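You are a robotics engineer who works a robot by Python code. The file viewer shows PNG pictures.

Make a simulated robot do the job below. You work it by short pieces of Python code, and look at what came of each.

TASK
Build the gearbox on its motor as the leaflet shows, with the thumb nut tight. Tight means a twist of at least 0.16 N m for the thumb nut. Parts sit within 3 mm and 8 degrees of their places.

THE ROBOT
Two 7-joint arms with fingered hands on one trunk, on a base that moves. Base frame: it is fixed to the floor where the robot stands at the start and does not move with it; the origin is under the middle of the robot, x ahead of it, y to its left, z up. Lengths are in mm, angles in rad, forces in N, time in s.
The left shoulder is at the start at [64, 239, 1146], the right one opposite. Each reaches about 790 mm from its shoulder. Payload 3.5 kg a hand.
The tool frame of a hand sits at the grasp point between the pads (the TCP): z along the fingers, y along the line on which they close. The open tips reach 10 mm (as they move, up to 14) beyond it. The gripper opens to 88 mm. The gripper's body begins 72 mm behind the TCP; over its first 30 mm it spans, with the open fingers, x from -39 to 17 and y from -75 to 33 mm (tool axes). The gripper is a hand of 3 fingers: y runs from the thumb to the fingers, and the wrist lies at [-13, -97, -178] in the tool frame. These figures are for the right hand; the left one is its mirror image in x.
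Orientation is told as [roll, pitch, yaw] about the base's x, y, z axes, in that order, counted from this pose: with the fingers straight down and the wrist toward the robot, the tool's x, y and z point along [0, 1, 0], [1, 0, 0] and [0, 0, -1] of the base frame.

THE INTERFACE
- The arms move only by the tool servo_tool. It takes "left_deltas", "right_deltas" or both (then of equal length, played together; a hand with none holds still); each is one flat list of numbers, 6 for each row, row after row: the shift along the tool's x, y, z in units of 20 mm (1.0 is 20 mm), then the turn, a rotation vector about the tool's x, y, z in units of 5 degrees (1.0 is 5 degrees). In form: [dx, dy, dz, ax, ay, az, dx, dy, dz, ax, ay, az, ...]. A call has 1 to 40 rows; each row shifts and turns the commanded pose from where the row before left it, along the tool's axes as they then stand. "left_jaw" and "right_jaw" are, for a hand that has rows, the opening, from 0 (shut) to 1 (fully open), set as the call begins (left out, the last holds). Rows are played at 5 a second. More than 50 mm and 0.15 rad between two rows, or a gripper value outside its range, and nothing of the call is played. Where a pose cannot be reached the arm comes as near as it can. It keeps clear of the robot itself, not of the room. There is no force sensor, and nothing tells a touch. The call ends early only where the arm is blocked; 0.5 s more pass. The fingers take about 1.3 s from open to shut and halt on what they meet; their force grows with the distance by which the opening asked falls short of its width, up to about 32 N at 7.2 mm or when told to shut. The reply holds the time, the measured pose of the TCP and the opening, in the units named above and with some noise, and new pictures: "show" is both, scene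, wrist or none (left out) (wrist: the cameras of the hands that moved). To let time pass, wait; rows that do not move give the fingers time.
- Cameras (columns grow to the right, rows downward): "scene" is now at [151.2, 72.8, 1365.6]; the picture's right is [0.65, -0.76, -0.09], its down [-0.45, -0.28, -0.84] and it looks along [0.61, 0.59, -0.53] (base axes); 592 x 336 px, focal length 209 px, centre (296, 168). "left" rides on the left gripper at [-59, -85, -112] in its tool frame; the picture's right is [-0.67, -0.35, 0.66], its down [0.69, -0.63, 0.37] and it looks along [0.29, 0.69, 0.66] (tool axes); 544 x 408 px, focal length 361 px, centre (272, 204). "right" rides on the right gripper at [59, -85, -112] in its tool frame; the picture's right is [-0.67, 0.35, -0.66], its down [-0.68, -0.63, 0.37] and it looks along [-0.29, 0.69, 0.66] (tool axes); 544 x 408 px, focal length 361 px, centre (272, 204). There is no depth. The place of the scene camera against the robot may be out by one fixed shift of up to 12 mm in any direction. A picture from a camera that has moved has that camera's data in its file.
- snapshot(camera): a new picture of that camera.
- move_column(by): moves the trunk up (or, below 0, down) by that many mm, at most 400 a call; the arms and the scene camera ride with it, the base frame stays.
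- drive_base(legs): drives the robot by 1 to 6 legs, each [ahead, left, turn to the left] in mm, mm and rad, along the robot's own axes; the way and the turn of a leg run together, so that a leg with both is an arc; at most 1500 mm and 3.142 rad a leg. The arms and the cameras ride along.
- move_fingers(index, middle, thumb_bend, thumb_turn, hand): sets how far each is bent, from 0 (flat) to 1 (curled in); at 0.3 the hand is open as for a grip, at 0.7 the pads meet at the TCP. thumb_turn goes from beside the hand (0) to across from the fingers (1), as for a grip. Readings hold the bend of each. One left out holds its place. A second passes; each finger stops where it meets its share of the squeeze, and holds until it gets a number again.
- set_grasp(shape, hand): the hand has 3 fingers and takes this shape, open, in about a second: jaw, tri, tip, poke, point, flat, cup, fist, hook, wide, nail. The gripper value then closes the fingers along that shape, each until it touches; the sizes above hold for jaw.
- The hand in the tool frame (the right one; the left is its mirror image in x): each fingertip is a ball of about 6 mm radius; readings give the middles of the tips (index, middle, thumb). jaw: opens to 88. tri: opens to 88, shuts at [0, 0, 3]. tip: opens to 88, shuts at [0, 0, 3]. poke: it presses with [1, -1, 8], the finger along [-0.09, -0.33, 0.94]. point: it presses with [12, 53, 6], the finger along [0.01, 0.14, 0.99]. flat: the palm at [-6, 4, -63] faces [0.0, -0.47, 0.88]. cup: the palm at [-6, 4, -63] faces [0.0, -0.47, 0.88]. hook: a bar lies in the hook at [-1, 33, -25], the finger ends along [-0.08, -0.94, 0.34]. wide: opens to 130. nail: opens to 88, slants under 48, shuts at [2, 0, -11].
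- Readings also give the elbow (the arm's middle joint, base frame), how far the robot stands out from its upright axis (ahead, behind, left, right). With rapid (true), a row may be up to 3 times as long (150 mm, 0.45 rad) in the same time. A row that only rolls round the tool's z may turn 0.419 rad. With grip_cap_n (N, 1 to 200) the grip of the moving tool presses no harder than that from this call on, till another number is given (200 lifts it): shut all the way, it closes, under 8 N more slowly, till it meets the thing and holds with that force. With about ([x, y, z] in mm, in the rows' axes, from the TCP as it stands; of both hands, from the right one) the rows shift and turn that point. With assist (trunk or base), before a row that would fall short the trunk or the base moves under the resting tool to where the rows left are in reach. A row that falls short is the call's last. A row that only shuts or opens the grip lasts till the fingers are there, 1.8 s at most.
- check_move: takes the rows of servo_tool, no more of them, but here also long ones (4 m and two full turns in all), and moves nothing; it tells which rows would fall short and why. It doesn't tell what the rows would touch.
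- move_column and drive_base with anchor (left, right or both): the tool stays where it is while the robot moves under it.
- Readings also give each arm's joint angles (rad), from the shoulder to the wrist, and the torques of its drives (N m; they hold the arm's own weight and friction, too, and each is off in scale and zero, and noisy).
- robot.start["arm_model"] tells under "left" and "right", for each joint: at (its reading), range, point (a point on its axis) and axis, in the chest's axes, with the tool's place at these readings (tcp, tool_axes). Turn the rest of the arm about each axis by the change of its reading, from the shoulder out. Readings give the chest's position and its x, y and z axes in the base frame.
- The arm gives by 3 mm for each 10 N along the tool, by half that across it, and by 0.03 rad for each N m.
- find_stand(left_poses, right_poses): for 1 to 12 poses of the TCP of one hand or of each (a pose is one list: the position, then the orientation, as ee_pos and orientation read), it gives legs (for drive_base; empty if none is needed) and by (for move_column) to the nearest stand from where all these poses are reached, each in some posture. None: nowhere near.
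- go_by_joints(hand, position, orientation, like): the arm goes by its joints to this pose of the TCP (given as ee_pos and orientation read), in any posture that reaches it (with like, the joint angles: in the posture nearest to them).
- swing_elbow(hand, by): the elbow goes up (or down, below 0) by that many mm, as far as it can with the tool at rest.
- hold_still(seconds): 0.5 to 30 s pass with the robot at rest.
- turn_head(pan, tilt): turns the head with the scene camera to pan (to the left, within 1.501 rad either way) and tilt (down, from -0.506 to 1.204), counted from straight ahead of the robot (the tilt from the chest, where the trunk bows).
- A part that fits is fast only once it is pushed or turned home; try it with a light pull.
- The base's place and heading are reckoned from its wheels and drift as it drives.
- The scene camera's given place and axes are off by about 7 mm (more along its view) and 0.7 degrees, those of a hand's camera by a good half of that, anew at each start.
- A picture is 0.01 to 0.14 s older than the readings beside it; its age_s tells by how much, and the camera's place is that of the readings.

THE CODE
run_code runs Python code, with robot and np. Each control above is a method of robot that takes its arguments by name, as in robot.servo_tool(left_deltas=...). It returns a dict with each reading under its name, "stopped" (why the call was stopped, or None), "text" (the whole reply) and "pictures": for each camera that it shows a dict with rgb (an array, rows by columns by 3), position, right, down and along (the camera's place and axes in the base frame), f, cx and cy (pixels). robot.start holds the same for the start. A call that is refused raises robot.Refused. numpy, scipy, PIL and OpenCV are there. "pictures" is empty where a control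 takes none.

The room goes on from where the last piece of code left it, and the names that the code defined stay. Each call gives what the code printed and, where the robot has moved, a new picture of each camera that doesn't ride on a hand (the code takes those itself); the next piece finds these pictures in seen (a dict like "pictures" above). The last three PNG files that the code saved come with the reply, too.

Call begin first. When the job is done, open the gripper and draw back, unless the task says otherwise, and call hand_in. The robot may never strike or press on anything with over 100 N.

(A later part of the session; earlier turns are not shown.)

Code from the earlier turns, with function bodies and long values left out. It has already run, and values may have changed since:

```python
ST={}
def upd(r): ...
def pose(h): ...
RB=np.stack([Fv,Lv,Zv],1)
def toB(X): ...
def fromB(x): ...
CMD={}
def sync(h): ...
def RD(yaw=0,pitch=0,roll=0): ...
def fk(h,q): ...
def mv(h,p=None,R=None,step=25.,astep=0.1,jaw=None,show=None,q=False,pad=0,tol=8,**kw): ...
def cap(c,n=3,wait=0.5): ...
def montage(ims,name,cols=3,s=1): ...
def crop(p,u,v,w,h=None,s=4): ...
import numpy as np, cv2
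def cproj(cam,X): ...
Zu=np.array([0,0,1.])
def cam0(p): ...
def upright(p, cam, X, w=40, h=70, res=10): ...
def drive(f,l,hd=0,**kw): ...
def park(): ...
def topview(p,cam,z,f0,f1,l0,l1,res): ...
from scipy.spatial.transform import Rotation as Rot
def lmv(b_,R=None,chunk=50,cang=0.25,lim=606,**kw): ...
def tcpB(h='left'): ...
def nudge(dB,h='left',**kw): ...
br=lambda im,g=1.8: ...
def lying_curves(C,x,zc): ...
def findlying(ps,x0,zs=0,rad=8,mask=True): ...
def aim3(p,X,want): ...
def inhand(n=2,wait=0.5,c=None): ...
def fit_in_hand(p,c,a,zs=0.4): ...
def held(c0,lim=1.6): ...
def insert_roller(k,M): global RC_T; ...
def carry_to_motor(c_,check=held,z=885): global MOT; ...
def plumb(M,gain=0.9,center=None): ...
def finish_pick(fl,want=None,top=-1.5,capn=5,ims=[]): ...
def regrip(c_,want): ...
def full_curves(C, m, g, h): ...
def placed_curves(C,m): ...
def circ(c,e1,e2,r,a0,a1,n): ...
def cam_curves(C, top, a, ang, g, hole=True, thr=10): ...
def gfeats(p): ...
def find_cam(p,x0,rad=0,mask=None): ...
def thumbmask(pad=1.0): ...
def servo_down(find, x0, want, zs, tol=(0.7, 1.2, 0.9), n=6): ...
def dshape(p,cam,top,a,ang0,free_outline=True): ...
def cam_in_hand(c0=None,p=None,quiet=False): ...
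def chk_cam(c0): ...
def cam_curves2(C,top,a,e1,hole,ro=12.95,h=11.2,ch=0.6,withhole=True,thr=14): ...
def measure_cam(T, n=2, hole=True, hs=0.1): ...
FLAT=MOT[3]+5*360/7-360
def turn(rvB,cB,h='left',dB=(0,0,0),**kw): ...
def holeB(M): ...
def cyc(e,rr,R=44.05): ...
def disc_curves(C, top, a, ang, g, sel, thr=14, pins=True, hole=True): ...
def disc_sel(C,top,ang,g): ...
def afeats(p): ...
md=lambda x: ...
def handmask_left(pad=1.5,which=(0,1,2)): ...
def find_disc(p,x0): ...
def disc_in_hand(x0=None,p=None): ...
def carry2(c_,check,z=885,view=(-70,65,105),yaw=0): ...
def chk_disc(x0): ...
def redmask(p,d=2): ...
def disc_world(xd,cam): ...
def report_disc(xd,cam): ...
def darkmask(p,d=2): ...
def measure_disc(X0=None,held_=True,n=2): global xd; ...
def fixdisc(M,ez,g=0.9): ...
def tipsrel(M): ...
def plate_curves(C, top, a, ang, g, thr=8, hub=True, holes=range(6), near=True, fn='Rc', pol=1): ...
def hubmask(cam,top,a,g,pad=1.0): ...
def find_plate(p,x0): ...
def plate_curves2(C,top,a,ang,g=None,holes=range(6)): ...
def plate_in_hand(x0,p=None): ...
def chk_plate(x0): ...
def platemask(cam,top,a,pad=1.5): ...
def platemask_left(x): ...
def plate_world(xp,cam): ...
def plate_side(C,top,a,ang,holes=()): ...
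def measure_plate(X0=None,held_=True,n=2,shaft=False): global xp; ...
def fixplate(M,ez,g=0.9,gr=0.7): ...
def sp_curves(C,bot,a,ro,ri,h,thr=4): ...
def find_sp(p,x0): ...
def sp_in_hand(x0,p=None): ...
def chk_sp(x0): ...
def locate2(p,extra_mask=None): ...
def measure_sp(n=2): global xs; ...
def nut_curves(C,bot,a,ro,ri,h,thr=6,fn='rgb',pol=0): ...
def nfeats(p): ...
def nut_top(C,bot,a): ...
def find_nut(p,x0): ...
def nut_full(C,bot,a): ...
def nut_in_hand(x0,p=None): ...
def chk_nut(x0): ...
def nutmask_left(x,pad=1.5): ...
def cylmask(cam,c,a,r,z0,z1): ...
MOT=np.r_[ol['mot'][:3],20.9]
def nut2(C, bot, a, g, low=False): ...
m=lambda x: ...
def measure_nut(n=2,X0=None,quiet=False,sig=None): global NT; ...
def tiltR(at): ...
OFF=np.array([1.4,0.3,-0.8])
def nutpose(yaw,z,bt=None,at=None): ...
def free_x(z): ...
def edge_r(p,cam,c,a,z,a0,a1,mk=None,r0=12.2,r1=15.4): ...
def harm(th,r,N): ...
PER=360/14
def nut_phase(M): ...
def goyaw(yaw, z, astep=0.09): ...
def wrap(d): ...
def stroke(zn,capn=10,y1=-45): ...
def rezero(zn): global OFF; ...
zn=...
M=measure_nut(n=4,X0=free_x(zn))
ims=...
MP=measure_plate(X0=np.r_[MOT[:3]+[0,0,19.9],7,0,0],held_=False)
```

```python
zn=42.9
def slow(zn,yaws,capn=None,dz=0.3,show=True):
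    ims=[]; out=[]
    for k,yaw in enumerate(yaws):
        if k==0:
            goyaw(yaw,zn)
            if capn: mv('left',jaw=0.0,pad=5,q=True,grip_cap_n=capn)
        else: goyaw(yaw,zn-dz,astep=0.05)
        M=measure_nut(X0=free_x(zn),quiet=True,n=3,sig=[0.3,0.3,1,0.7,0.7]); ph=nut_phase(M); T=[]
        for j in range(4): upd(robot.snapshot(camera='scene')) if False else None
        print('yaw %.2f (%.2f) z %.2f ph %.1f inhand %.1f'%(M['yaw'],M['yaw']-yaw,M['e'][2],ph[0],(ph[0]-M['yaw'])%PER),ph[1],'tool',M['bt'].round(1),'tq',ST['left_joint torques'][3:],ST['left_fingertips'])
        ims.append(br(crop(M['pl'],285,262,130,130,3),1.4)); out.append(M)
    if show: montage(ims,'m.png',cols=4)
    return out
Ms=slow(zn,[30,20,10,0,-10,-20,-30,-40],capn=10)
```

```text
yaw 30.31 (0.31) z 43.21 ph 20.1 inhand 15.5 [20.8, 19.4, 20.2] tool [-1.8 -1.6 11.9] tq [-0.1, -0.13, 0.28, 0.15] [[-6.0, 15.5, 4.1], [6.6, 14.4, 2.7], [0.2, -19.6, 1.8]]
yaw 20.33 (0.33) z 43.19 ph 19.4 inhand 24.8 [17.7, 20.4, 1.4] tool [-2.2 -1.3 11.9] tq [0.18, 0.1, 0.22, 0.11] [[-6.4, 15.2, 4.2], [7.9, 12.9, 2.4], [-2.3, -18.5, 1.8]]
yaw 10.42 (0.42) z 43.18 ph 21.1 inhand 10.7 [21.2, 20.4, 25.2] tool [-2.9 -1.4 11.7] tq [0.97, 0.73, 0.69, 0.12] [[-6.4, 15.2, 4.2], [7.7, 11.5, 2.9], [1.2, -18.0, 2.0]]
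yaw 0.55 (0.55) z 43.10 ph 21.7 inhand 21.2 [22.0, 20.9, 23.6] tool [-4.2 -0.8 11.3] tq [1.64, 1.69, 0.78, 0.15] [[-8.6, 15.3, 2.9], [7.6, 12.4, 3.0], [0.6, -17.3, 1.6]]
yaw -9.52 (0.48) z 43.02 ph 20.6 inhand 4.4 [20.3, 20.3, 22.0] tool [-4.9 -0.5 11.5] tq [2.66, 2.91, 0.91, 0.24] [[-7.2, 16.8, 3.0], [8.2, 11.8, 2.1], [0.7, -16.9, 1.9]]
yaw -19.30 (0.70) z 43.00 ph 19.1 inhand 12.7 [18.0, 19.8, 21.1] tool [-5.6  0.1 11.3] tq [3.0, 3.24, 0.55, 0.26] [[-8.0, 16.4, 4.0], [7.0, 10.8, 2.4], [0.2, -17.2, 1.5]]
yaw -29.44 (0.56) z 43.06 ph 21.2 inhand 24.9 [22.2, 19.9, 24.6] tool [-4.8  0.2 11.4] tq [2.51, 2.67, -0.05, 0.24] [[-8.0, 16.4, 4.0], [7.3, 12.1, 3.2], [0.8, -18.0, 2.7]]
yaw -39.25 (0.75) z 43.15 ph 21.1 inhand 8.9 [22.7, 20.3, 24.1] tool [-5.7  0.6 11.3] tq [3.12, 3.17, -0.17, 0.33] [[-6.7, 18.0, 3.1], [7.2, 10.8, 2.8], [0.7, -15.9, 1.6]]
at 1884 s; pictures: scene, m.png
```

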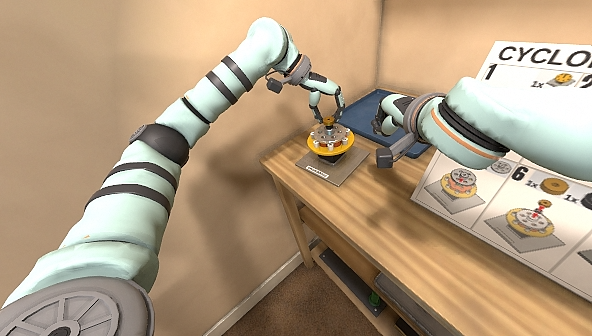

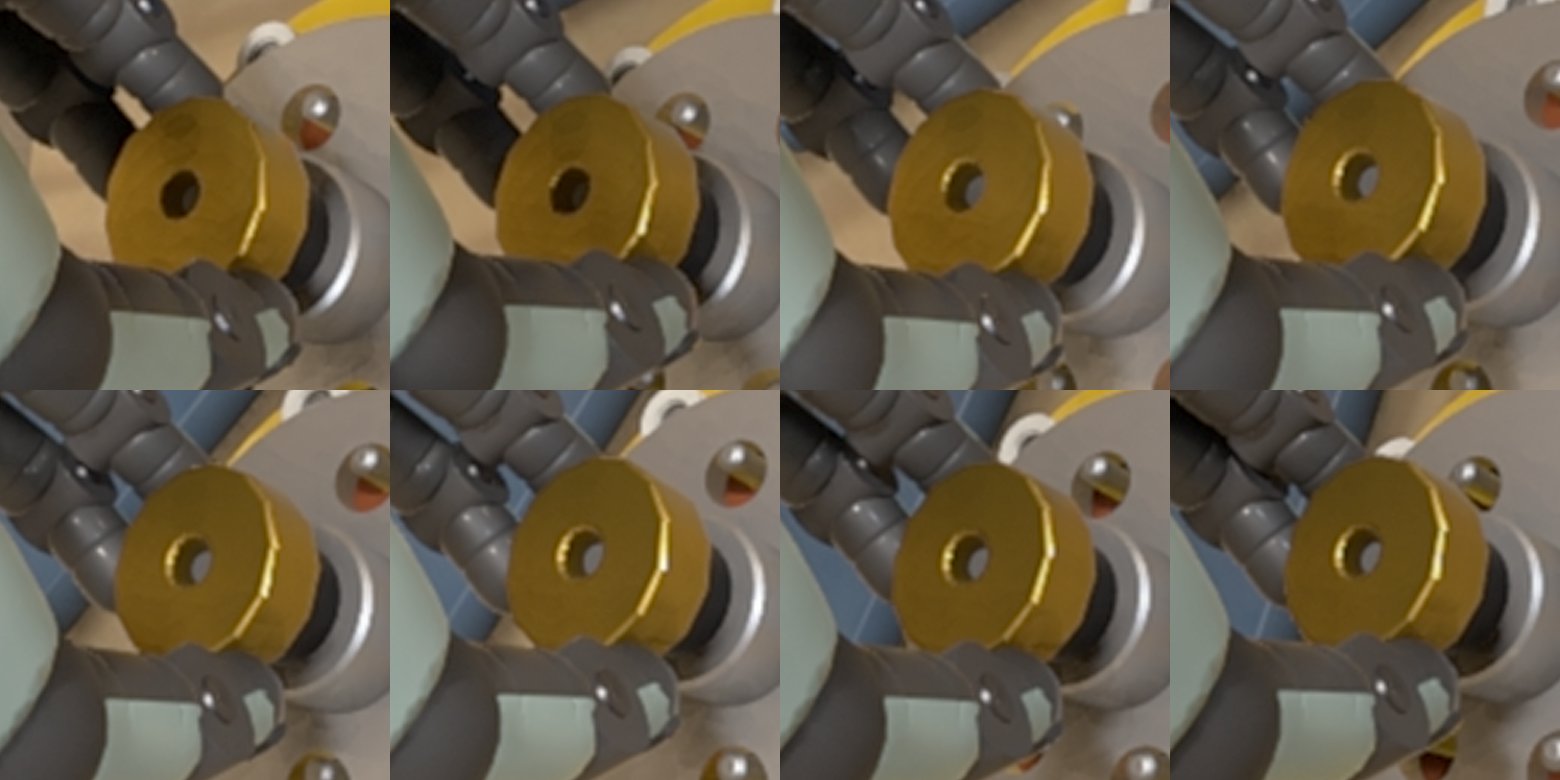

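```python
def sample(n=8):
    T=[];P=[];Rv=[];Qs=[]
    for i in range(n):
        upd(robot.hold_still(seconds=0.5)); T.append(ST['left_joint torques']); p_,R_=pose('left'); P.append(toB(p_-CMD['left'][0])); Rv.append(toB(Rot.from_matrix(R_@CMD['left'][1].T).as_rotvec())); Qs.append(ST['left_joint angles'])
    return np.array(T),np.array(P),np.degrees(np.array(Rv)),np.array(Qs)
def jac():
    Cc=toB(ST['chest position']); CA=RB.T@np.array(ST['chest axes']).T; q=np.array(ST['left_joint angles'],float); f0=fk('left',q); J=np.zeros((6,7))
    for j in range(7):
        d=q.copy(); d[j]+=1e-4; f1=fk('left',d); w=CA@Rot.from_matrix(f1[1]@f0[1].T).as_rotvec()/1e-4; v=CA@(f1[0]-f0[0])/1e-4
        r=MOT[:3]+[0,0,52]-(Cc+CA@f0[0]); J[:3,j]=(v+np.cross(w,r))/1000; J[3:,j]=w
    return J
S1=sample(5); J=jac(); Mg=measure_nut(X0=free_x(43.1),quiet=True,n=3)
mv('left',jaw=0.44,pad=3,q=True); S0=sample(5); Mo=measure_nut(X0=free_x(43.1),quiet=True,n=3)
np.set_printoptions(precision=3,suppress=True)
print(S1[0].mean(0),S1[0].std(0)); print(S0[0].mean(0),S0[0].std(0)); dT=S1[0].mean(0)-S0[0].mean(0)
print('dpos',S1[1].mean(0)-S0[1].mean(0),'drot',S1[2].mean(0)-S0[2].mean(0),S1[2].std(0)); print('cam',Mg['tp']-Mo['tp'],np.degrees(Rot.from_matrix(Mg['tR']@Mo['tR'].T).as_rotvec()))
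print(J.round(2)); W=np.linalg.lstsq(J.T,dT,rcond=None)[0]; print('wrench',W,'res',J.T@W-dT)
print(locate2(Mo['pr'])['mot'],nut_phase(Mo),Mo['e'])
```

```text
[13.676  7.578  3.926  2.946  3.096 -0.2    0.286] [0.397 0.324 0.055 0.244 0.128 0.032 0.021]
[14.814 10.258  4.756  0.5    0.36   0.306  0.126] [0.144 0.076 0.1   0.124 0.02  0.012 0.021]
dpos [ 3.215  3.43  -0.82 ] drot [-0.123 -0.24   0.516] [0.029 0.035 0.   ]
cam [ 2.602  2.173 -0.144] [-0.064 -0.259  0.431]
[[ 0.15 -0.15  0.08 -0.06 -0.05  0.12 -0.01]
 [-0.12  0.43 -0.01 -0.29 -0.19 -0.11 -0.03]
 [ 0.48  0.17  0.37  0.02  0.06  0.09  0.01]
 [ 0.17  0.56 -0.31  0.33 -0.93 -0.76 -0.48]
 [-0.94 -0.14 -0.95 -0.15  0.13 -0.5   0.38]
 [-0.28  0.82  0.05 -0.93 -0.35  0.41  0.79]]
wrench [-7.13  -4.733  0.117 -1.063  0.796 -1.178] res [ 0.057  0.053 -0.126  0.004  0.041  0.086 -0.05 ]
[971.008 494.226 895.121  20.878] (21.1, [18.8, 21.0, 1.8]) [ 0.07  -0.12  43.113]
at 1892 s; pictures: scene
```

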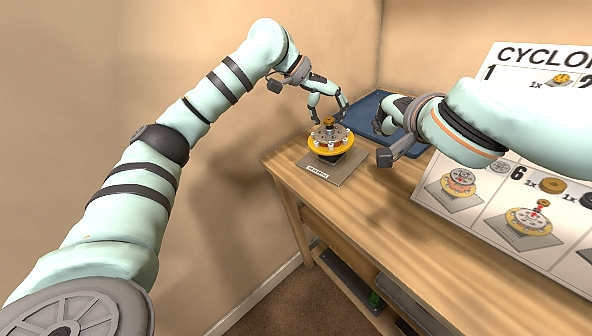

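```python
zn=43.1; BT=np.array([-1.0,-1.0,12.0])
goyaw(25,zn); rezero(zn); goyaw(25,zn); goyaw(20,zn)
B0=sample(2); bp=B0[1].mean(0); br0=B0[2].mean(0); bt0=B0[0].mean(0); print('base',bp,br0,bt0)
mv('left',jaw=0.0,pad=8,q=True,grip_cap_n=24)
def state(tag):
    S=sample(1); M=measure_nut(X0=free_x(zn),quiet=True,n=3,sig=[0.3,0.3,1,0.7,0.7]); ph=nut_phase(M); dp=S[1].mean(0)-bp; dr=S[2].mean(0)-br0
    mo=locate2(M['pr'])['mot']
    print(tag,'yaw %.2f ph %.1f'%(M['yaw'],ph[0]),ph[1],'dp',dp.round(1),'dr',dr.round(2),'dT',(S[0].mean(0)-bt0)[3:].round(2),'tool',M['bt'].round(1),'mot',mo.round(1),ST['left_fingertips'])
    return M,dp,dr
M,dp,dr=state('grip'); ims=[br(crop(M['pl'],285,262,130,130,3),1.4)]
for k in range(4):
    turn(-Zu*np.radians(4),MOT[:3]-OFF,dB=0.8*dp*[1,1,0.5]); M,dp,dr=state(str(k)); ims.append(br(crop(M['pl'],285,262,130,130,3),1.4))
    if dr[2]>0.85: break
montage(ims,'m.png',cols=5)
```

```text
off [-1.5  2.3 -3. ] rot [-0.08 -0.55  0.22] nut z 43.23
base [-1.692  2.806 -5.2  ] [-0.298 -0.353  0.167] [13.675  8.315  5.02  -0.34  -0.28   0.13   0.155]
grip yaw 20.15 ph 20.0 [17.9, 20.8, 2.3] dp [-0.6 -0.8  0.9] dr [-0.05 -0.02 -0.11] dT [-0.55 -0.4  -0.13 -0.01] tool [-1.4 -0.5 11.2] mot [970.9 494.1 895.1  20.9] [[-7.1, 15.4, 2.9], [8.9, 14.4, 3.0], [0.1, -17.9, 2.0]]
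0 yaw 16.31 ph 20.2 [21.5, 18.7, 24.2] dp [-0.6  0.1  0.6] dr [-0.15  0.04  0.22] dT [ 0.75  0.63  0.23 -0.02] tool [-1.8 -0.1 11.2] mot [970.9 494.1 895.2  20.9] [[-7.1, 15.4, 2.9], [8.0, 13.5, 2.8], [-1.2, -16.4, 1.9]]
1 yaw 12.45 ph 20.8 [21.3, 20.2, 1.9] dp [0.4 0.9 1.7] dr [0.21 0.22 0.27] dT [0.92 0.89 0.64 0.02] tool [-3.7 -0.6 11.4] mot [972.1 494.9 896.3  20.8] [[-8.2, 15.9, 3.0], [6.3, 13.2, 3.0], [2.2, -16.2, 1.0]]
left B [971.3 499.4 949. ] err [-1.8  4.9 -6.2] rot [-0.5 -0.3 -0. ] w 19.9 elb [ 605.  580. 1062.]
!! ['t: 1907.0', "left joints allow a turn about the tool's z of: [1.571, -2.094]"]
Traceback (most recent call last):
  File "code200", line 12, in <module>
    turn(-Zu*np.radians(4),MOT[:3]-OFF,dB=0.8*dp*[1,1,0.5]); M,dp,dr=state(str(k)); ims.append(br(crop(M['pl'],285,262,130,130,3),1.4))
    ~~~~^^^^^^^^^^^^^^^^^^^^^^^^^^^^^^^^^^^^^^^^^^^^^^^^^^^
  File "code122", line 5, in turn
    return mv(h,c+Rw@(p0-c)+fromB(dB),Rw@Ra,astep=0.04,q=True,**kw)
  File "code19", line 21, in mv
    raise RuntimeError('move fell short')
RuntimeError: move fell short
at 1907 s; pictures: scene
```

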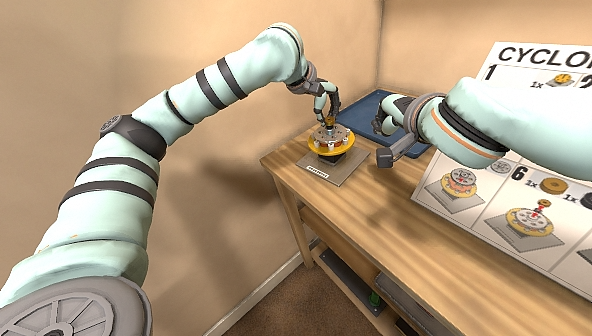

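```python
def release_test():
    S1=sample(3); Mg=measure_nut(X0=free_x(43.1),quiet=True,n=3); J=jac()
    mv('left',jaw=0.44,pad=3,q=True); S0=sample(3); Mo=measure_nut(X0=free_x(43.1),quiet=True,n=3); dT=S1[0].mean(0)-S0[0].mean(0)
    print('dpos',(S1[1].mean(0)-S0[1].mean(0)).round(2),'drot',(S1[2].mean(0)-S0[2].mean(0)).round(2),'cam',(Mg['tp']-Mo['tp']).round(2),np.degrees(Rot.from_matrix(Mg['tR']@Mo['tR'].T).as_rotvec()).round(2))
    w=np.array([0.3,0.3,0.5,0.7,1.5,3,6]); A=J.T[:,[0,1,2,5]]; W=np.linalg.lstsq(A*w[:,None],dT*w,rcond=None)[0]; print('dT',dT.round(2),'F,Mz',W.round(2),'res',(A@W-dT).round(2),'phase',nut_phase(Mg),nut_phase(Mo),'z',Mo['e'].round(2))
    return Mo
Mo=release_test(); sync('left'); OFF=Mo['tp']-tcpB(); print(OFF)
```

```text
dpos [-0.72  2.01 -2.2 ] drot [-0.11 -0.07  0.06] cam [-0.19  1.58 -1.27] [ 0.02 -0.03  0.19]
dT [ 1.85 -1.98  0.85  0.93  0.71  0.65  0.09] F,Mz [-0.07 -3.64  1.75 -0.04] res [-0.57  0.67  0.02  0.27 -0.08  0.02  0.  ] phase (21.3, [13.1, 22.0, 22.1]) (20.8, [21.5, 19.4, 25.6]) z [ 0.07 -0.23 43.16]
[-0.315 -0.473  0.317]
at 1913 s; pictures: scene
```

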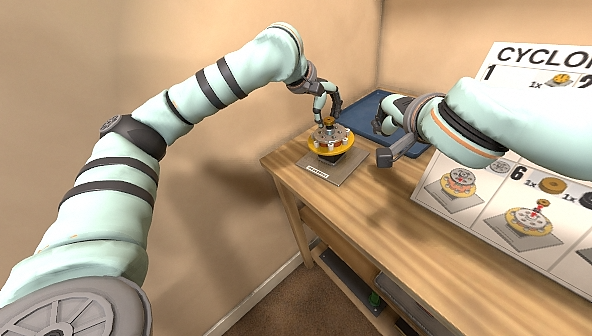

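```python
goyaw(40,zn); rezero(zn); goyaw(45,zn); goyaw(40,zn)
B0=sample(2); bp=B0[1].mean(0); br0=B0[2].mean(0); bt0=B0[0].mean(0); print('base',bp,br0,bt0)
mv('left',jaw=0.0,pad=8,q=True,grip_cap_n=28)
M,dp,dr=state('grip'); ims=[br(crop(M['pl'],285,262,130,130,3),1.4)]
for yaw in (33,26,19,12,5):
    goyaw(yaw,zn,astep=0.04); M,dp,dr=state(str(yaw)); ims.append(br(crop(M['pl'],285,262,130,130,3),1.4))
    if dr[2]>0.9 or np.linalg.norm(dp[:2])>5: break
montage(ims,'m.png',cols=3)
```

```text
off [-0.2  0.   0.5] rot [ 0.23 -0.24  0.12] nut z 43.14
base [-1.71  -1.333 -0.557] [ 0.074 -0.088  0.05 ] [14.585  6.83   4.835 -0.49  -0.42  -0.035  0.13 ]
grip yaw 40.09 ph 21.2 [24.5, 19.8, 1.4] dp [ 0.1  0.  -0.2] dr [-0.09 -0.07 -0.  ] dT [-0.21 -0.01 -0.02 -0.03] tool [-1.3 -0.8 11.7] mot [971.8 493.4 896.   20.9] [[-7.6, 15.4, 2.8], [6.3, 13.5, 3.2], [-1.6, -17.7, 2.5]]
33 yaw 33.70 ph 20.9 [20.8, 20.0, 23.7] dp [-0.2  1.8  0.9] dr [-0.08 -0.12  0.58] dT [ 0.66  0.26  0.45 -0.07] tool [-2.1 -0.9 11.4] mot [972.  493.6 895.9  20.8] [[-8.3, 15.2, 3.6], [9.2, 11.8, 1.9], [1.1, -17.2, 2.5]]
26 yaw 26.52 ph 20.3 [20.4, 20.0, 24.9] dp [-0.1  2.1  0.9] dr [ 0.1  -0.14  0.42] dT [0.85 0.67 0.92 0.06] tool [-2.2 -0.8 11.6] mot [972.  493.7 895.9  20.9] [[-4.1, 16.2, 3.1], [7.1, 12.7, 3.2], [0.0, -16.8, 1.7]]
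19 yaw 19.67 ph 18.0 [16.1, 18.1, 23.9] dp [0.6 2.8 0.8] dr [ 0.18 -0.13  0.6 ] dT [ 1.1   0.89  0.94 -0.06] tool [-2.8 -0.8 11.5] mot [971.8 495.  896.1  20.9] [[-5.5, 16.1, 2.8], [7.1, 12.7, 3.2], [0.3, -17.0, 1.6]]
12 yaw 12.37 ph 6.4 [6.1, 5.9, 11.6] dp [4.  2.4 2. ] dr [ 0.09 -0.11  0.38] dT [ 2.57  2.88 -0.11 -0.14] tool [-4.3 -9.6 13.3] mot [967.2 489.  895.4  20.4] [[-8.1, 8.0, 4.4], [6.9, 7.3, 5.2], [7.0, 5.2, -5.3]]
5 yaw 5.65 ph 6.7 [6.6, 6.5, 10.1] dp [4.5 0.2 3. ] dr [ 0.03 -0.42  0.57] dT [ 2.33  3.01 -1.28 -0.34] tool [ -4.9 -11.6  12.4] mot [965.4 489.7 895.9  20.4] [[-8.4, 4.2, 4.6], [7.1, 9.2, 5.8], [3.5, 10.9, -5.9]]
at 1933 s; pictures: scene, m.png
```

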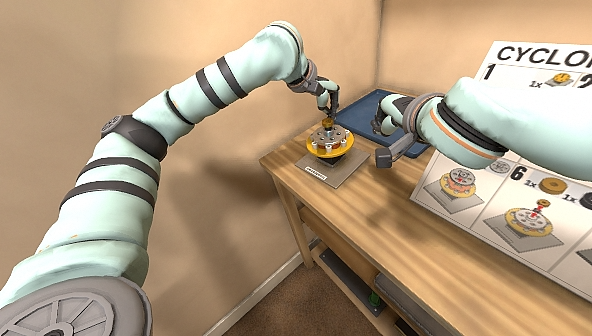

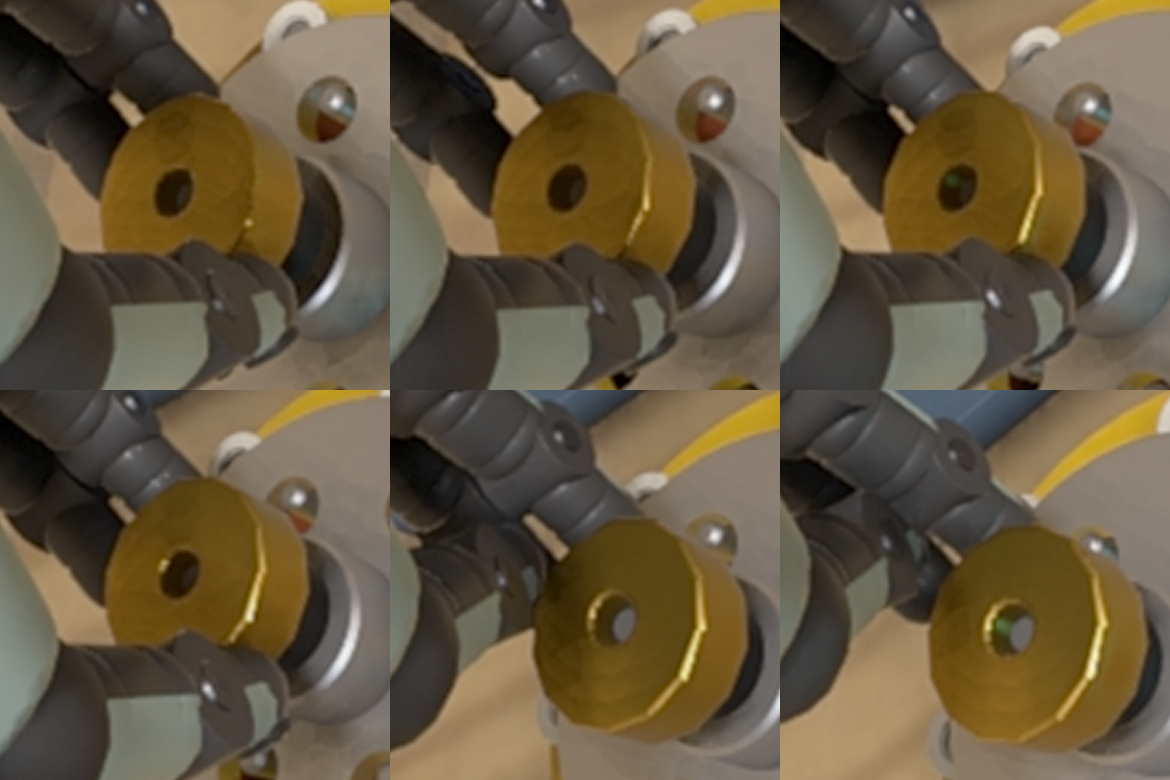

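```python
print({k:v for k,v in ST.items() if k.startswith('left') and ('bend' in k or 'finger' in k)})
upd(robot.move_fingers(hand='left',index=0.5,middle=0.5)); print({k:v for k,v in ST.items() if k.startswith('left') and ('bend' in k or 'finger' in k)})
nudge([0,0,6],step=3,q=True,tol=12); nudge([0,0,24],step=8,q=True,tol=12)
upd(robot.set_grasp(shape='tri',hand='left')); mv('left',jaw=0.8,pad=3,q=True,grip_cap_n=10)
pl=cap('left',3); pr=cap('right',3,wait=0)
MOT_prev=MOT.copy(); MOT=np.r_[965.6,489.8,895.6,20.4]
ol=locate2(pl,handmask_left()); orr=locate2(pr); print(ol['mot'],ol['q'],orr['mot'],orr['q'])
montage([pl['rgb'],pr['rgb']],'m.png',cols=2,s=1.5)
```

```text
{'left_bend': [0.68, 0.65, 0.79, 1.0], 'left_fingertips': [[-8.4, 4.2, 4.6], [7.1, 9.2, 5.8], [3.5, 10.9, -5.9]]}
{'left_bend': [0.5, 0.5, 0.96, 0.87], 'left_fingertips': [[-5.7, 27.8, 4.0], [9.2, 28.7, 2.9], [-3.2, 23.1, -14.6]]}
[966.779 489.812 894.67   18.324] [(98, 0.17)] [967.187 490.058 896.699  20.02 ] [(68, 0.16)]
at 1938 s; pictures: scene, m.png
```

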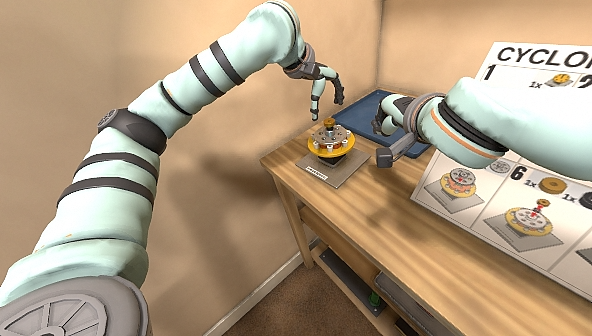

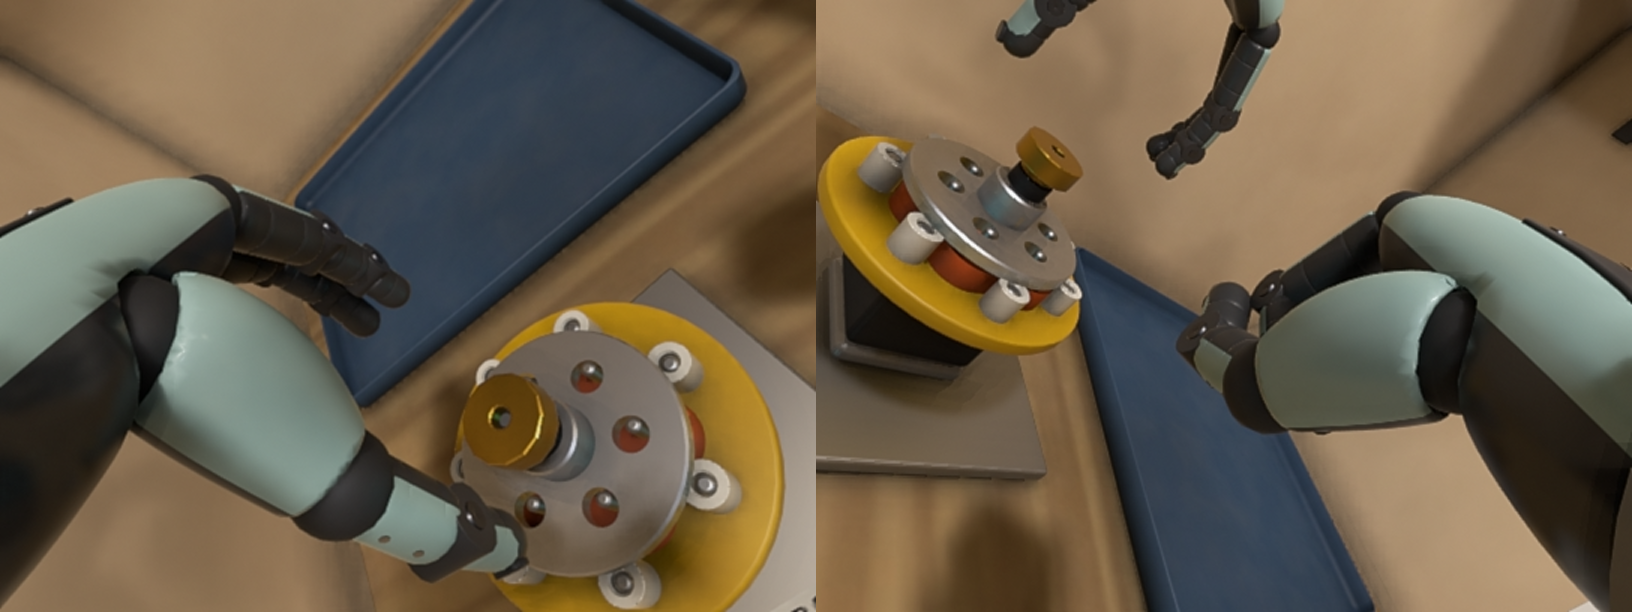

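```python
for it in range(5):
    ol=locate2(pl,handmask_left()); orr=locate2(pr); MOT=np.r_[ol['mot'][:3],0.5*(ol['mot'][3]+orr['mot'][3])]
print(ol['mot'].round(2),ol['q'],orr['mot'].round(2),orr['q'])
MP=measure_plate(X0=np.r_[MOT[:3]+[0,0,19.9],6.7+MOT[3]-20.9,0,0],held_=False); print('plate rel motor',MP['x'][3]-MOT[3],'before',6.6-20.9)
Mo=measure_nut(X0=free_x(43.1),n=4); print(nut_phase(Mo))
# view from above at the height of the pin tops
tv=topview(MP['pl'],MP['cams'][0],MOT[2]+20.5,MOT[0]-45,MOT[0]+45,MOT[1]-45,MOT[1]+45,8)
for k in range(6):
    t=np.radians(7.7+MOT[3]-20.9+60*k); tf=np.radians(FLAT+MOT[3]-20.9); c=24.4*np.array([np.cos(t),np.sin(t)])+2.9*np.array([np.cos(tf),np.sin(tf)])
    cv2.circle(tv,(int((45-c[1])*8),int((45-c[0])*8)),int(2.4*8),(255,0,255),1)
montage([br(tv,1.3)]+MP['ims'],'m.png',cols=3)
```

```text
[966.69 489.81 894.99  17.77] [(94, 0.16)] [967.38 490.15 896.76  18.04] [(73, 0.15)]
plate err [ 0.08 -0.03 13.98] tilt [-0.7 -0.6] dang -4.11 mono [-0.   0.1 -0.1] [(110, 0.36), (81, 0.38)] [(89, 0.17)] [(71, 0.17)] hand [  0.1  -0.3 -11.5   9.7   2.2   1.1]
plate rel motor -14.317014031918763 before -14.299999999999999
yaw 5.3 nut [ 0.03 -0.01 43.13] tilt [-0.6 -0.6] tool [-6.2 -4.6 42.8] [-0.4 -0.5] tcp-cmd [-2.4  0.2  0.7] [(77, 0.31), (93, 0.15)] [(94, 0.17)] [(74, 0.15)] 71.4
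(5.2, [4.8, 4.2, 8.4])
at 1939 s; pictures: scene
```

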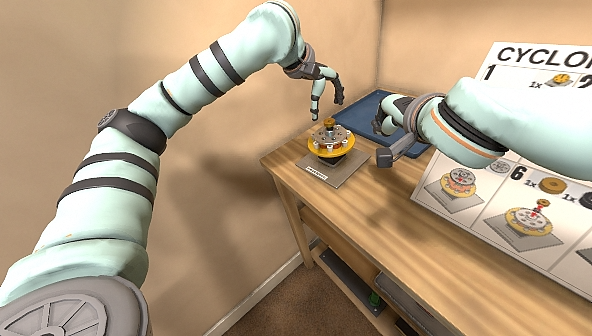

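```python
DANG=7.7+MOT[3]-20.9
sync('left'); Mo=measure_nut(X0=free_x(43.1),quiet=True); OFF=Mo['tp']-tcpB(); BT=np.array([0.8,-1.0,10.0])
mv('left',jaw=0.5,pad=3,q=True)
b,R=nutpose(20,zn+28); lmv(b,R,step=8,q=True); rezero(zn)
b,R=nutpose(20,zn+14); lmv(b,R,step=5,q=True); rezero(zn)
b,R=nutpose(20,zn); lmv(b,R,step=4,q=True); rezero(zn)
def proof(y0,dy,capn=22,jaw=0.17):
    global bp,br0,bt0
    goyaw(y0+4,zn); goyaw(y0,zn); B0=sample(1); bp=B0[1].mean(0); br0=B0[2].mean(0); bt0=B0[0].mean(0)
    mv('left',jaw=jaw,pad=8,q=True,grip_cap_n=capn); M,dp,dr=state('grip'); ims=[br(crop(M['pl'],285,262,130,130,3),1.4)]
    n=int(np.ceil(dy/5))
    for k in range(1,n+1):
        goyaw(y0-dy*k/n,zn,astep=0.04); M,dp,dr=state('%.0f'%(dy*k/n)); ims.append(br(crop(M['pl'],285,262,130,130,3),1.4))
        if np.linalg.norm(dp[:2])>3.2 or M['bt'][0]<-2.2 or ST['left_fingertips'][2][2]<0: break
    release_test(); return ims
ims=proof(20,15); montage(ims,'m.png',cols=4)
```

```text
off [ 0.9 -0.3 -0.5] rot [-0.06  0.1  -0.04] nut z 43.33
   off [ 0.3 -1.  -0.8] rot [-0.06  0.07 -0.  ] nut z 43.32
   off [ 0.2 -0.8 -1.2] rot [-0.08  0.12 -0.02] nut z 43.32
grip yaw 19.96 ph 5.7 [4.4, 5.3, 7.7] dp [ 0.1 -0.4  0.1] dr [-0.04  0.29  0.  ] dT [-1.42 -1.52 -0.3  -0.02] tool [1.6 0.2 9.7] mot [967.5 490.3 896.6  18. ] [[-7.3, 16.3, 1.7], [8.1, 16.6, 2.3], [0.9, -17.3, 2.2]]
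5 yaw 14.92 ph 6.9 [10.8, 4.4, 10.0] dp [0.3 0.  0.1] dr [ 0.    0.31 -0.04] dT [-1.33 -1.58 -0.14 -0.1 ] tool [ 1.4 -0.1  9.8] mot [967.5 490.4 896.5  18. ] [[-6.4, 14.7, 2.3], [8.1, 16.6, 2.3], [-1.1, -16.4, 1.8]]
10 yaw 10.01 ph 8.7 [9.7, 8.3, 6.8] dp [-0.5  1.2  0.2] dr [-0.04  0.53  0.03] dT [-1.11 -1.46  0.01 -0.15] tool [0.4 0.1 9.9] mot [967.5 490.3 896.5  18. ] [[-7.8, 15.5, 3.9], [8.1, 16.6, 2.3], [-0.5, -17.1, 2.4]]
15 yaw 5.18 ph 7.6 [7.7, 7.7, 5.6] dp [0.3 2.6 0.1] dr [0.16 0.43 0.16] dT [-0.28 -0.52  0.32 -0.13] tool [-0.3 -0.1  9.8] mot [967.4 490.2 896.7  18.1] [[-7.8, 15.5, 3.9], [6.7, 14.8, 2.1], [-0.5, -17.1, 2.4]]
dpos [-0.12 -0.52 -0.2 ] drot [-0.06  0.05  0.34] cam [-0.9   0.33 -0.89] [-0.    0.09  0.31]
dT [ 1.48  0.19  1.   -0.59 -0.71  0.25 -0.09] F,Mz [ 3.87  1.61  1.83 -0.13] res [-0.16  0.14  0.06 -0.2   0.07  0.01 -0.  ] phase (8.3, [7.6, 8.9, 8.9]) (5.2, [3.4, 5.9, 10.9]) z [-0.05 -0.19 43.21]
at 1964 s; pictures: scene, m.png
```

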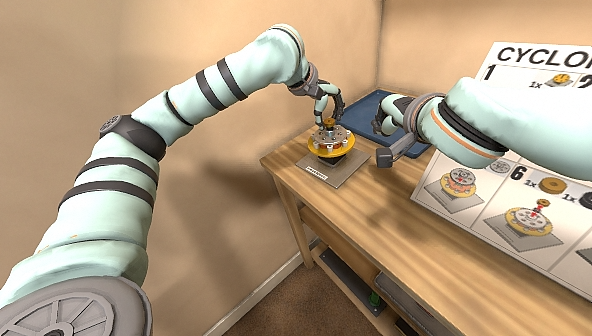

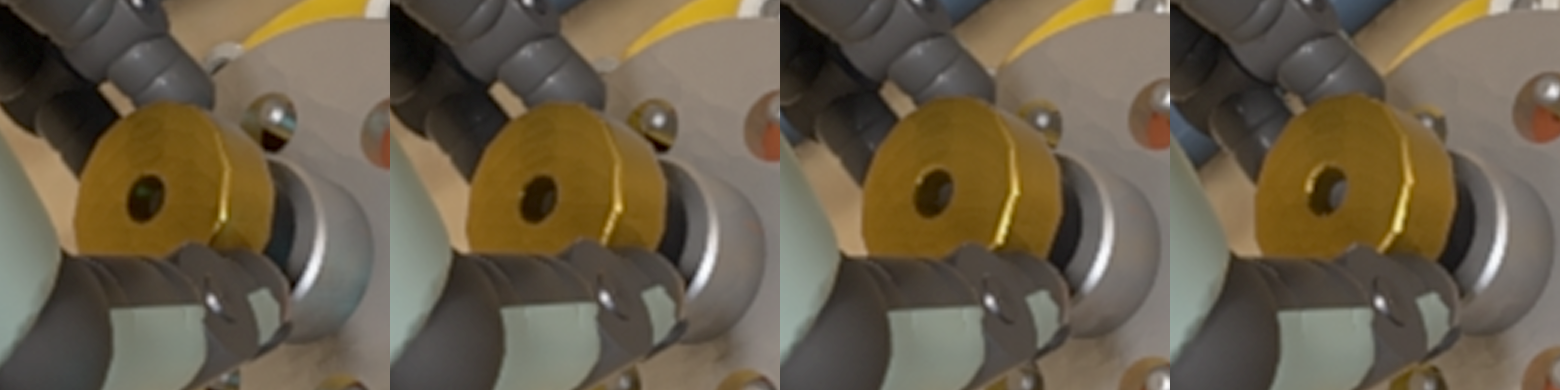

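```python
BT=np.array([1.5,-1.3,10.0]); goyaw(25,zn); rezero(zn)
ims=proof(25,30,capn=26,jaw=0.15); montage(ims,'m.png',cols=4)
```

```text
off [ 0.2 -0.4 -0.4] rot [-0.08  0.03 -0.3 ] nut z 43.35
grip yaw 24.64 ph 4.2 [2.9, 4.6, 10.4] dp [-2.2  0.8  0.4] dr [-0.05  0.1   0.06] dT [-0.56 -0.86  0.07 -0.04] tool [ 1.1 -0.6  9.6] mot [967.6 489.6 896.1  18. ] [[-7.8, 14.1, 3.2], [7.4, 14.7, 3.2], [-0.7, -17.0, 2.4]]
5 yaw 19.95 ph 6.7 [8.5, 5.6, 13.2] dp [-2.1  0.1 -1. ] dr [-0.22  0.36  0.36] dT [-0.81 -1.2   0.03 -0.1 ] tool [ 1.9 -0.6  9.7] mot [967.5 489.5 896.2  18. ] [[-7.4, 14.1, 2.4], [7.2, 14.8, 2.8], [-0.7, -17.0, 2.4]]
10 yaw 15.01 ph 7.1 [9.2, 5.6, 12.8] dp [-2.1  0.4 -0.8] dr [-0.27  0.37  0.49] dT [-0.84 -1.15  0.1  -0.11] tool [ 2.2 -0.6  9.8] mot [967.6 489.6 896.1  18. ] [[-7.2, 13.8, 1.6], [8.0, 14.8, 3.5], [-1.8, -16.9, 1.6]]
15 yaw 10.38 ph 6.8 [8.4, 4.8, 9.9] dp [-1.7 -0.1 -0.9] dr [0.04 0.62 0.79] dT [-1.26 -1.49 -0.06 -0.28] tool [ 2.6 -0.9 10. ] mot [968.2 488.6 895.6  18. ] [[-7.1, 14.5, 2.6], [6.3, 14.8, 3.4], [-2.2, -18.1, 1.6]]
20 yaw 5.16 ph 5.5 [5.3, 5.5, 6.6] dp [-1.7  0.4 -0.6] dr [-0.16  0.55  0.69] dT [-1.03 -0.96  0.19 -0.23] tool [ 0.8 -0.8 10.1] mot [968.1 488.5 895.6  18.1] [[-7.6, 14.3, 3.1], [6.3, 14.8, 3.4], [1.6, -18.0, 2.0]]
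25 yaw 0.35 ph 3.6 [2.6, 4.8, 13.4] dp [-1.8  1.  -0.6] dr [-0.19  0.5   0.76] dT [ 0.06 -0.03  0.66 -0.13] tool [ 0.6 -0.6 10.1] mot [968.1 488.4 895.8  18. ] [[-7.0, 14.9, 2.7], [6.3, 14.8, 3.4], [1.0, -17.8, 2.3]]
30 yaw -4.92 ph 5.9 [4.2, 5.2, 13.3] dp [-1.8  1.7 -0.2] dr [-0.08  0.34  0.55] dT [ 0.17  0.24  0.72 -0.14] tool [ 0.  -0.5 10.1] mot [968.1 488.4 895.8  18. ] [[-6.2, 14.7, 2.8], [6.7, 15.0, 3.0], [-1.3, -18.5, 1.6]]
dpos [-0.13 -0.69 -0.9 ] drot [-0.01 -0.06  0.53] cam [-1.27  0.36 -0.05] [-0.02 -0.02  0.51]
dT [ 1.36 -1.77  0.46  0.09 -0.11  0.58 -0.15] F,Mz [ 4.54 -0.82  0.05 -0.26] res [-0.48  0.54  0.03  0.03  0.01  0.02 -0.  ] phase (4.4, [0.8, 5.9, 18.4]) (5.8, [5.4, 5.7, 12.0]) z [ 0.02 -0.08 43.18]
at 1989 s; pictures: scene, m.png
```

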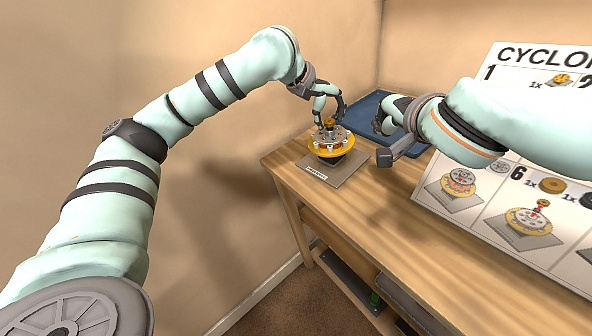

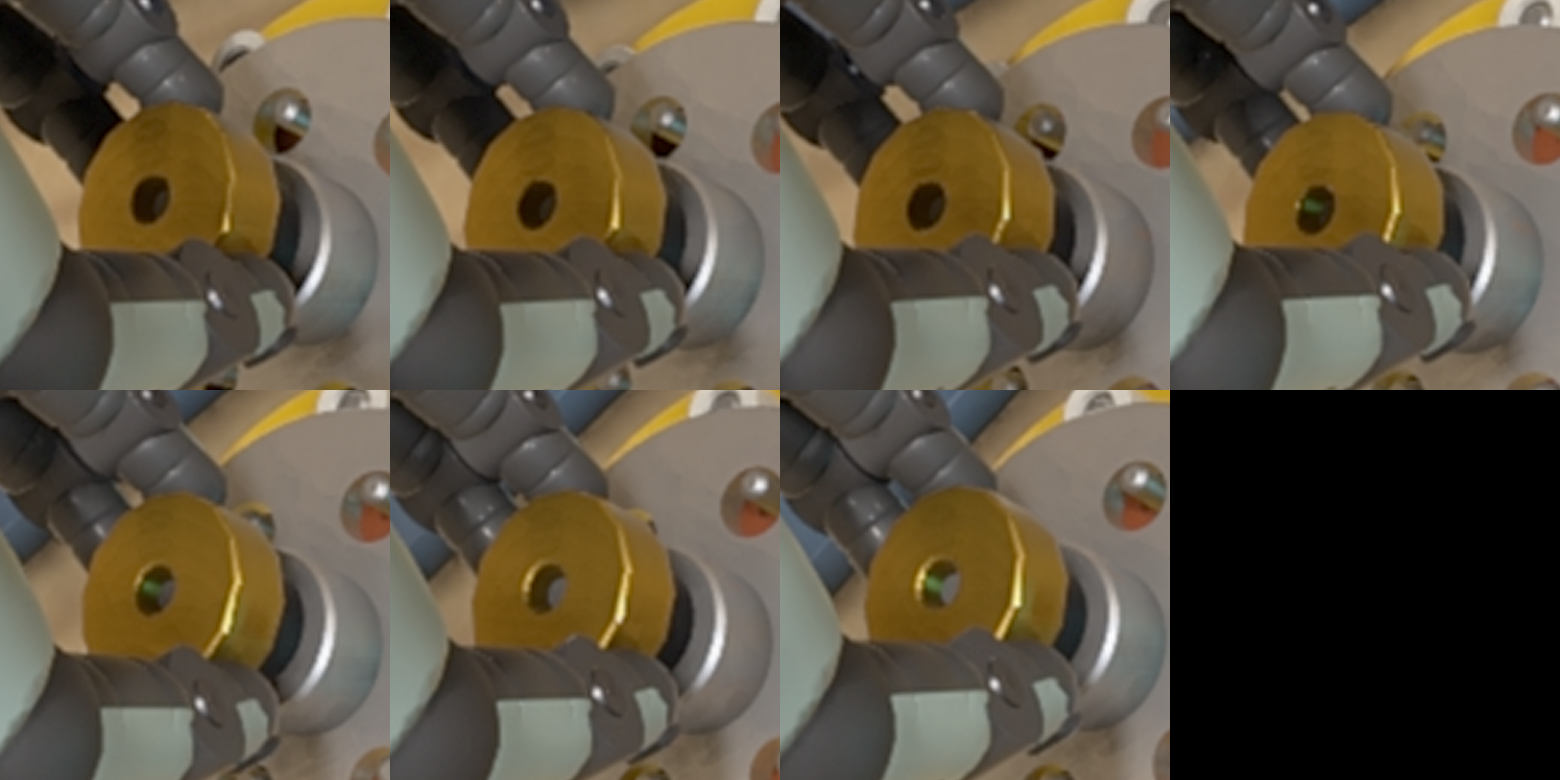

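```python
mv('left',jaw=0.8,pad=3,q=True); nudge([0,0,15],step=5,q=True,tol=12); nudge([0,0,35],step=10,q=True,tol=12); sync('left')
lmv(MOT[:3]+[-20,20,100],RD(0),step=12,jaw=1.0)
MP=measure_plate(X0=np.r_[MOT[:3]+[0,0,19.9],3.6,0,0],held_=False); Mo=measure_nut(X0=free_x(43.1),n=3); print(nut_phase(Mo))
ims=[br(crop(MP['pl'],*cproj(MP['cams'][0],MOT[:3]+[0,0,20]),280,280,2.2),1.25), br(np.ascontiguousarray(upright(MP['pr'],MP['cams'][1],MOT[:3]+[0,0,18],w=140,h=100,res=6)),1.25)]
mv('right',fromB([900,220,1020]),RD(45,-15),q=True)
lmv(MOT[:3]+[10,-10,105],RD(70),step=12,cang=0.4); p3=cap('left',3); ims.append(br(crop(p3,*cproj(cam0(p3),MOT[:3]+[0,0,20]),280,280,2.2),1.25))
lmv(MOT[:3]+[-10,10,105],RD(-45),step=12,cang=0.4); p4=cap('left',3); ims.append(br(crop(p4,*cproj(cam0(p4),MOT[:3]+[0,0,20]),280,280,2.2),1.25))
montage(ims,'fin.png',cols=2)
```

```text
left B [945.4 510.6 997.1] err [-1.3  0.7  2.1] rot [ 0.2 -0.1  0.2] w 85.3 elb [ 581.  585. 1084.]
plate err [-0.    0.05 13.9 ] tilt [-0.6 -0.5] dang -0.93 mono [ 0.1 -0.  -0. ] [(122, 0.34), (80, 0.34)] [(116, 0.15)] [(71, 0.14)] hand [  0.1  -0.3 -11.5   9.7   2.2   1.1]
yaw 0.1 nut [ 0.04  0.18 43.03] tilt [-0.5 -0.8] tool [-20.   22.3  58. ] [-0.6 -0.5] tcp-cmd [-2.3 -0.1  1.1] [(78, 0.31), (96, 0.21)] [(120, 0.17)] [(72, 0.14)] 85.1
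(7.4, [8.5, 6.6, 10.1])
left B [977.3 479.9 999.3] err [ 0.6  0.1 -0.7] rot [-0.   0.2  0.3] w 85.1 elb [ 679.  530. 1137.]
left B [ 956.9  500.8 1000.6] err [0.2 1.  0.6] rot [ 0.  -0.   0.3] w 85.1 elb [ 633.  572. 1060.]
at 2010 s; pictures: scene, fin.png
```

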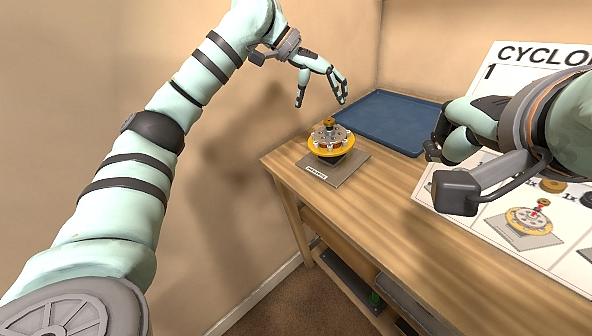

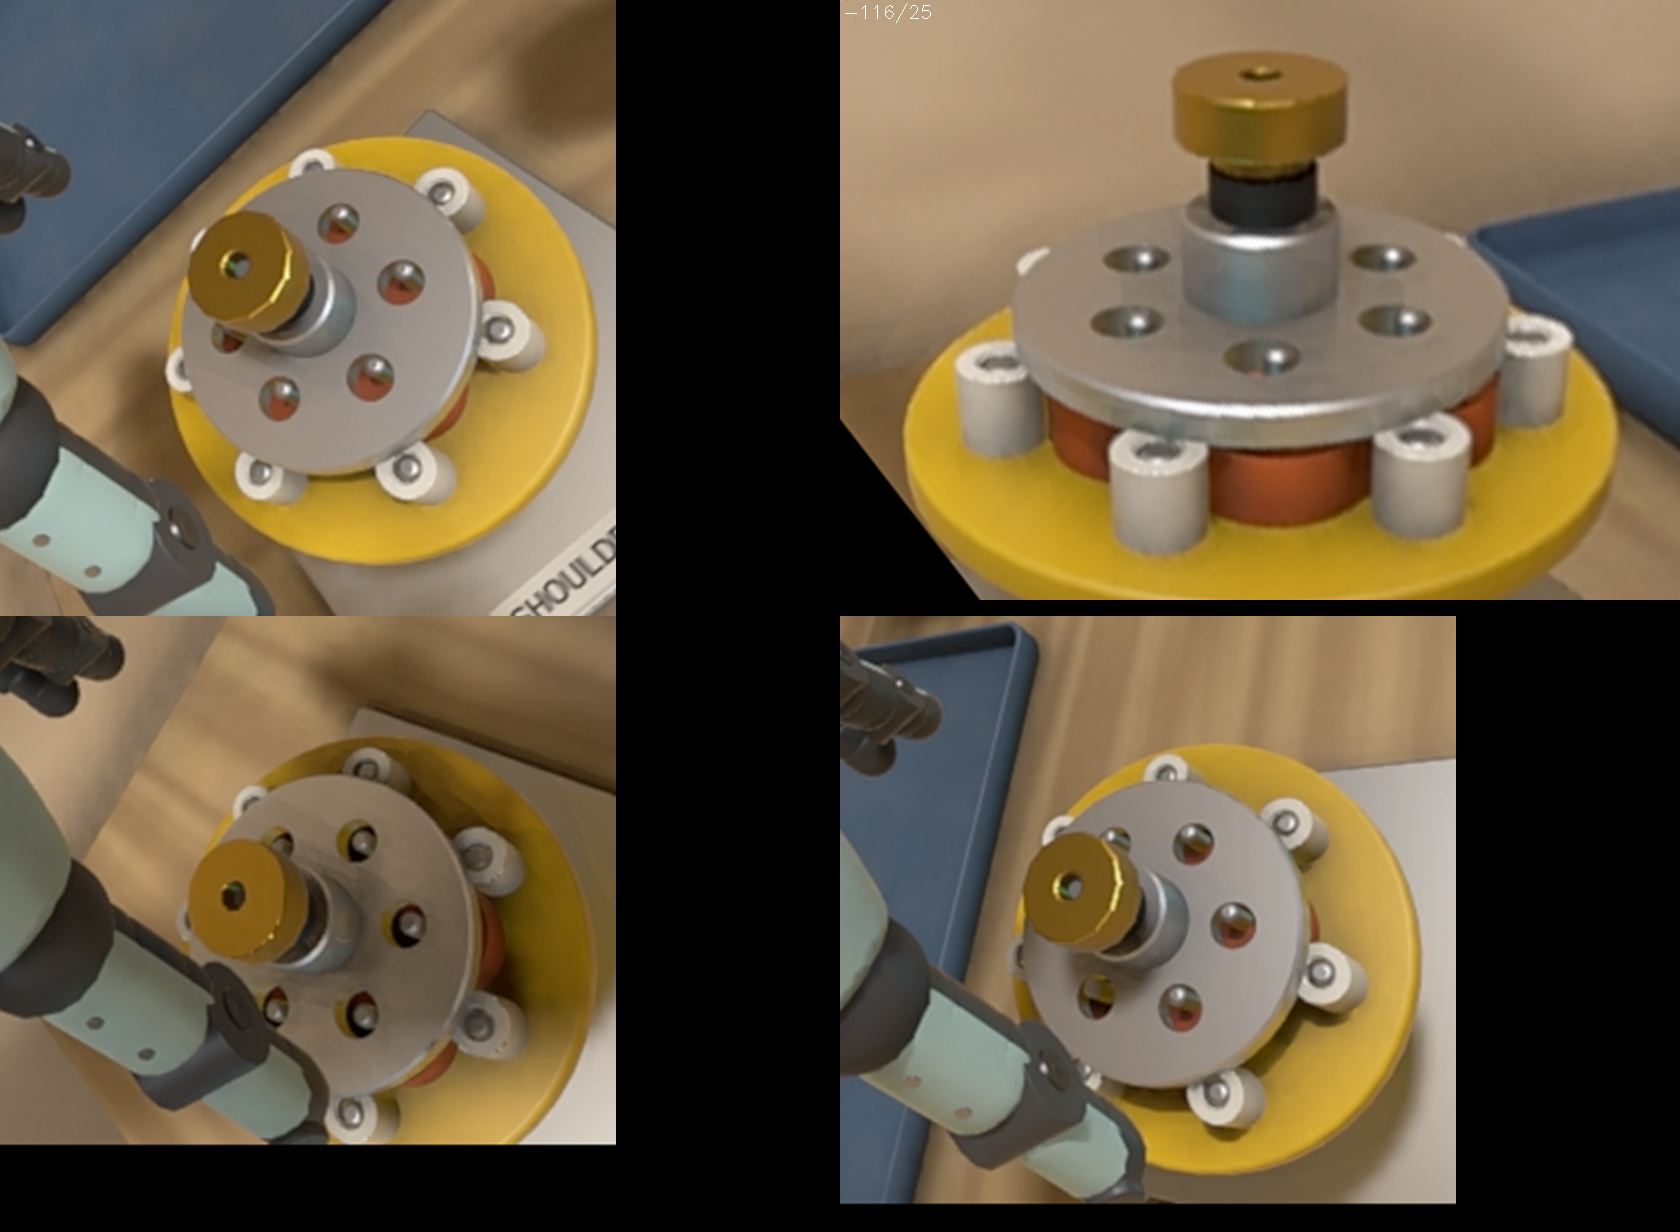

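```python
lmv(MOT[:3]+[-10,-20,130],RD(0),step=15,cang=0.4)
park()
upd(robot.set_grasp(shape='jaw',hand='right')); upd(robot.set_grasp(shape='jaw',hand='left'))
drive(440,20,0)
ps=cap('scene',4)
print(ST['left_gripper_width'],ST['right_gripper_width'],tcpB(),toB(ST['left_elbow']))
montage([cv2.resize(ps['rgb'],None,fx=2.8,fy=2.8,interpolation=cv2.INTER_CUBIC)],'fin2.png',cols=1)
```

```text
left B [ 955.4  469.5 1025.3] err [-1.3 -0.3  0.3] rot [-0.1  0.1  0.6] w 85.1 elb [ 608.  576. 1095.]
base [443.021  16.106  -0.007] []
85.2 86.9 [1036.217  303.064 1025.2  ] [ 728.644  495.84  1094.9  ]
at 2019 s; pictures: scene, fin2.png
```

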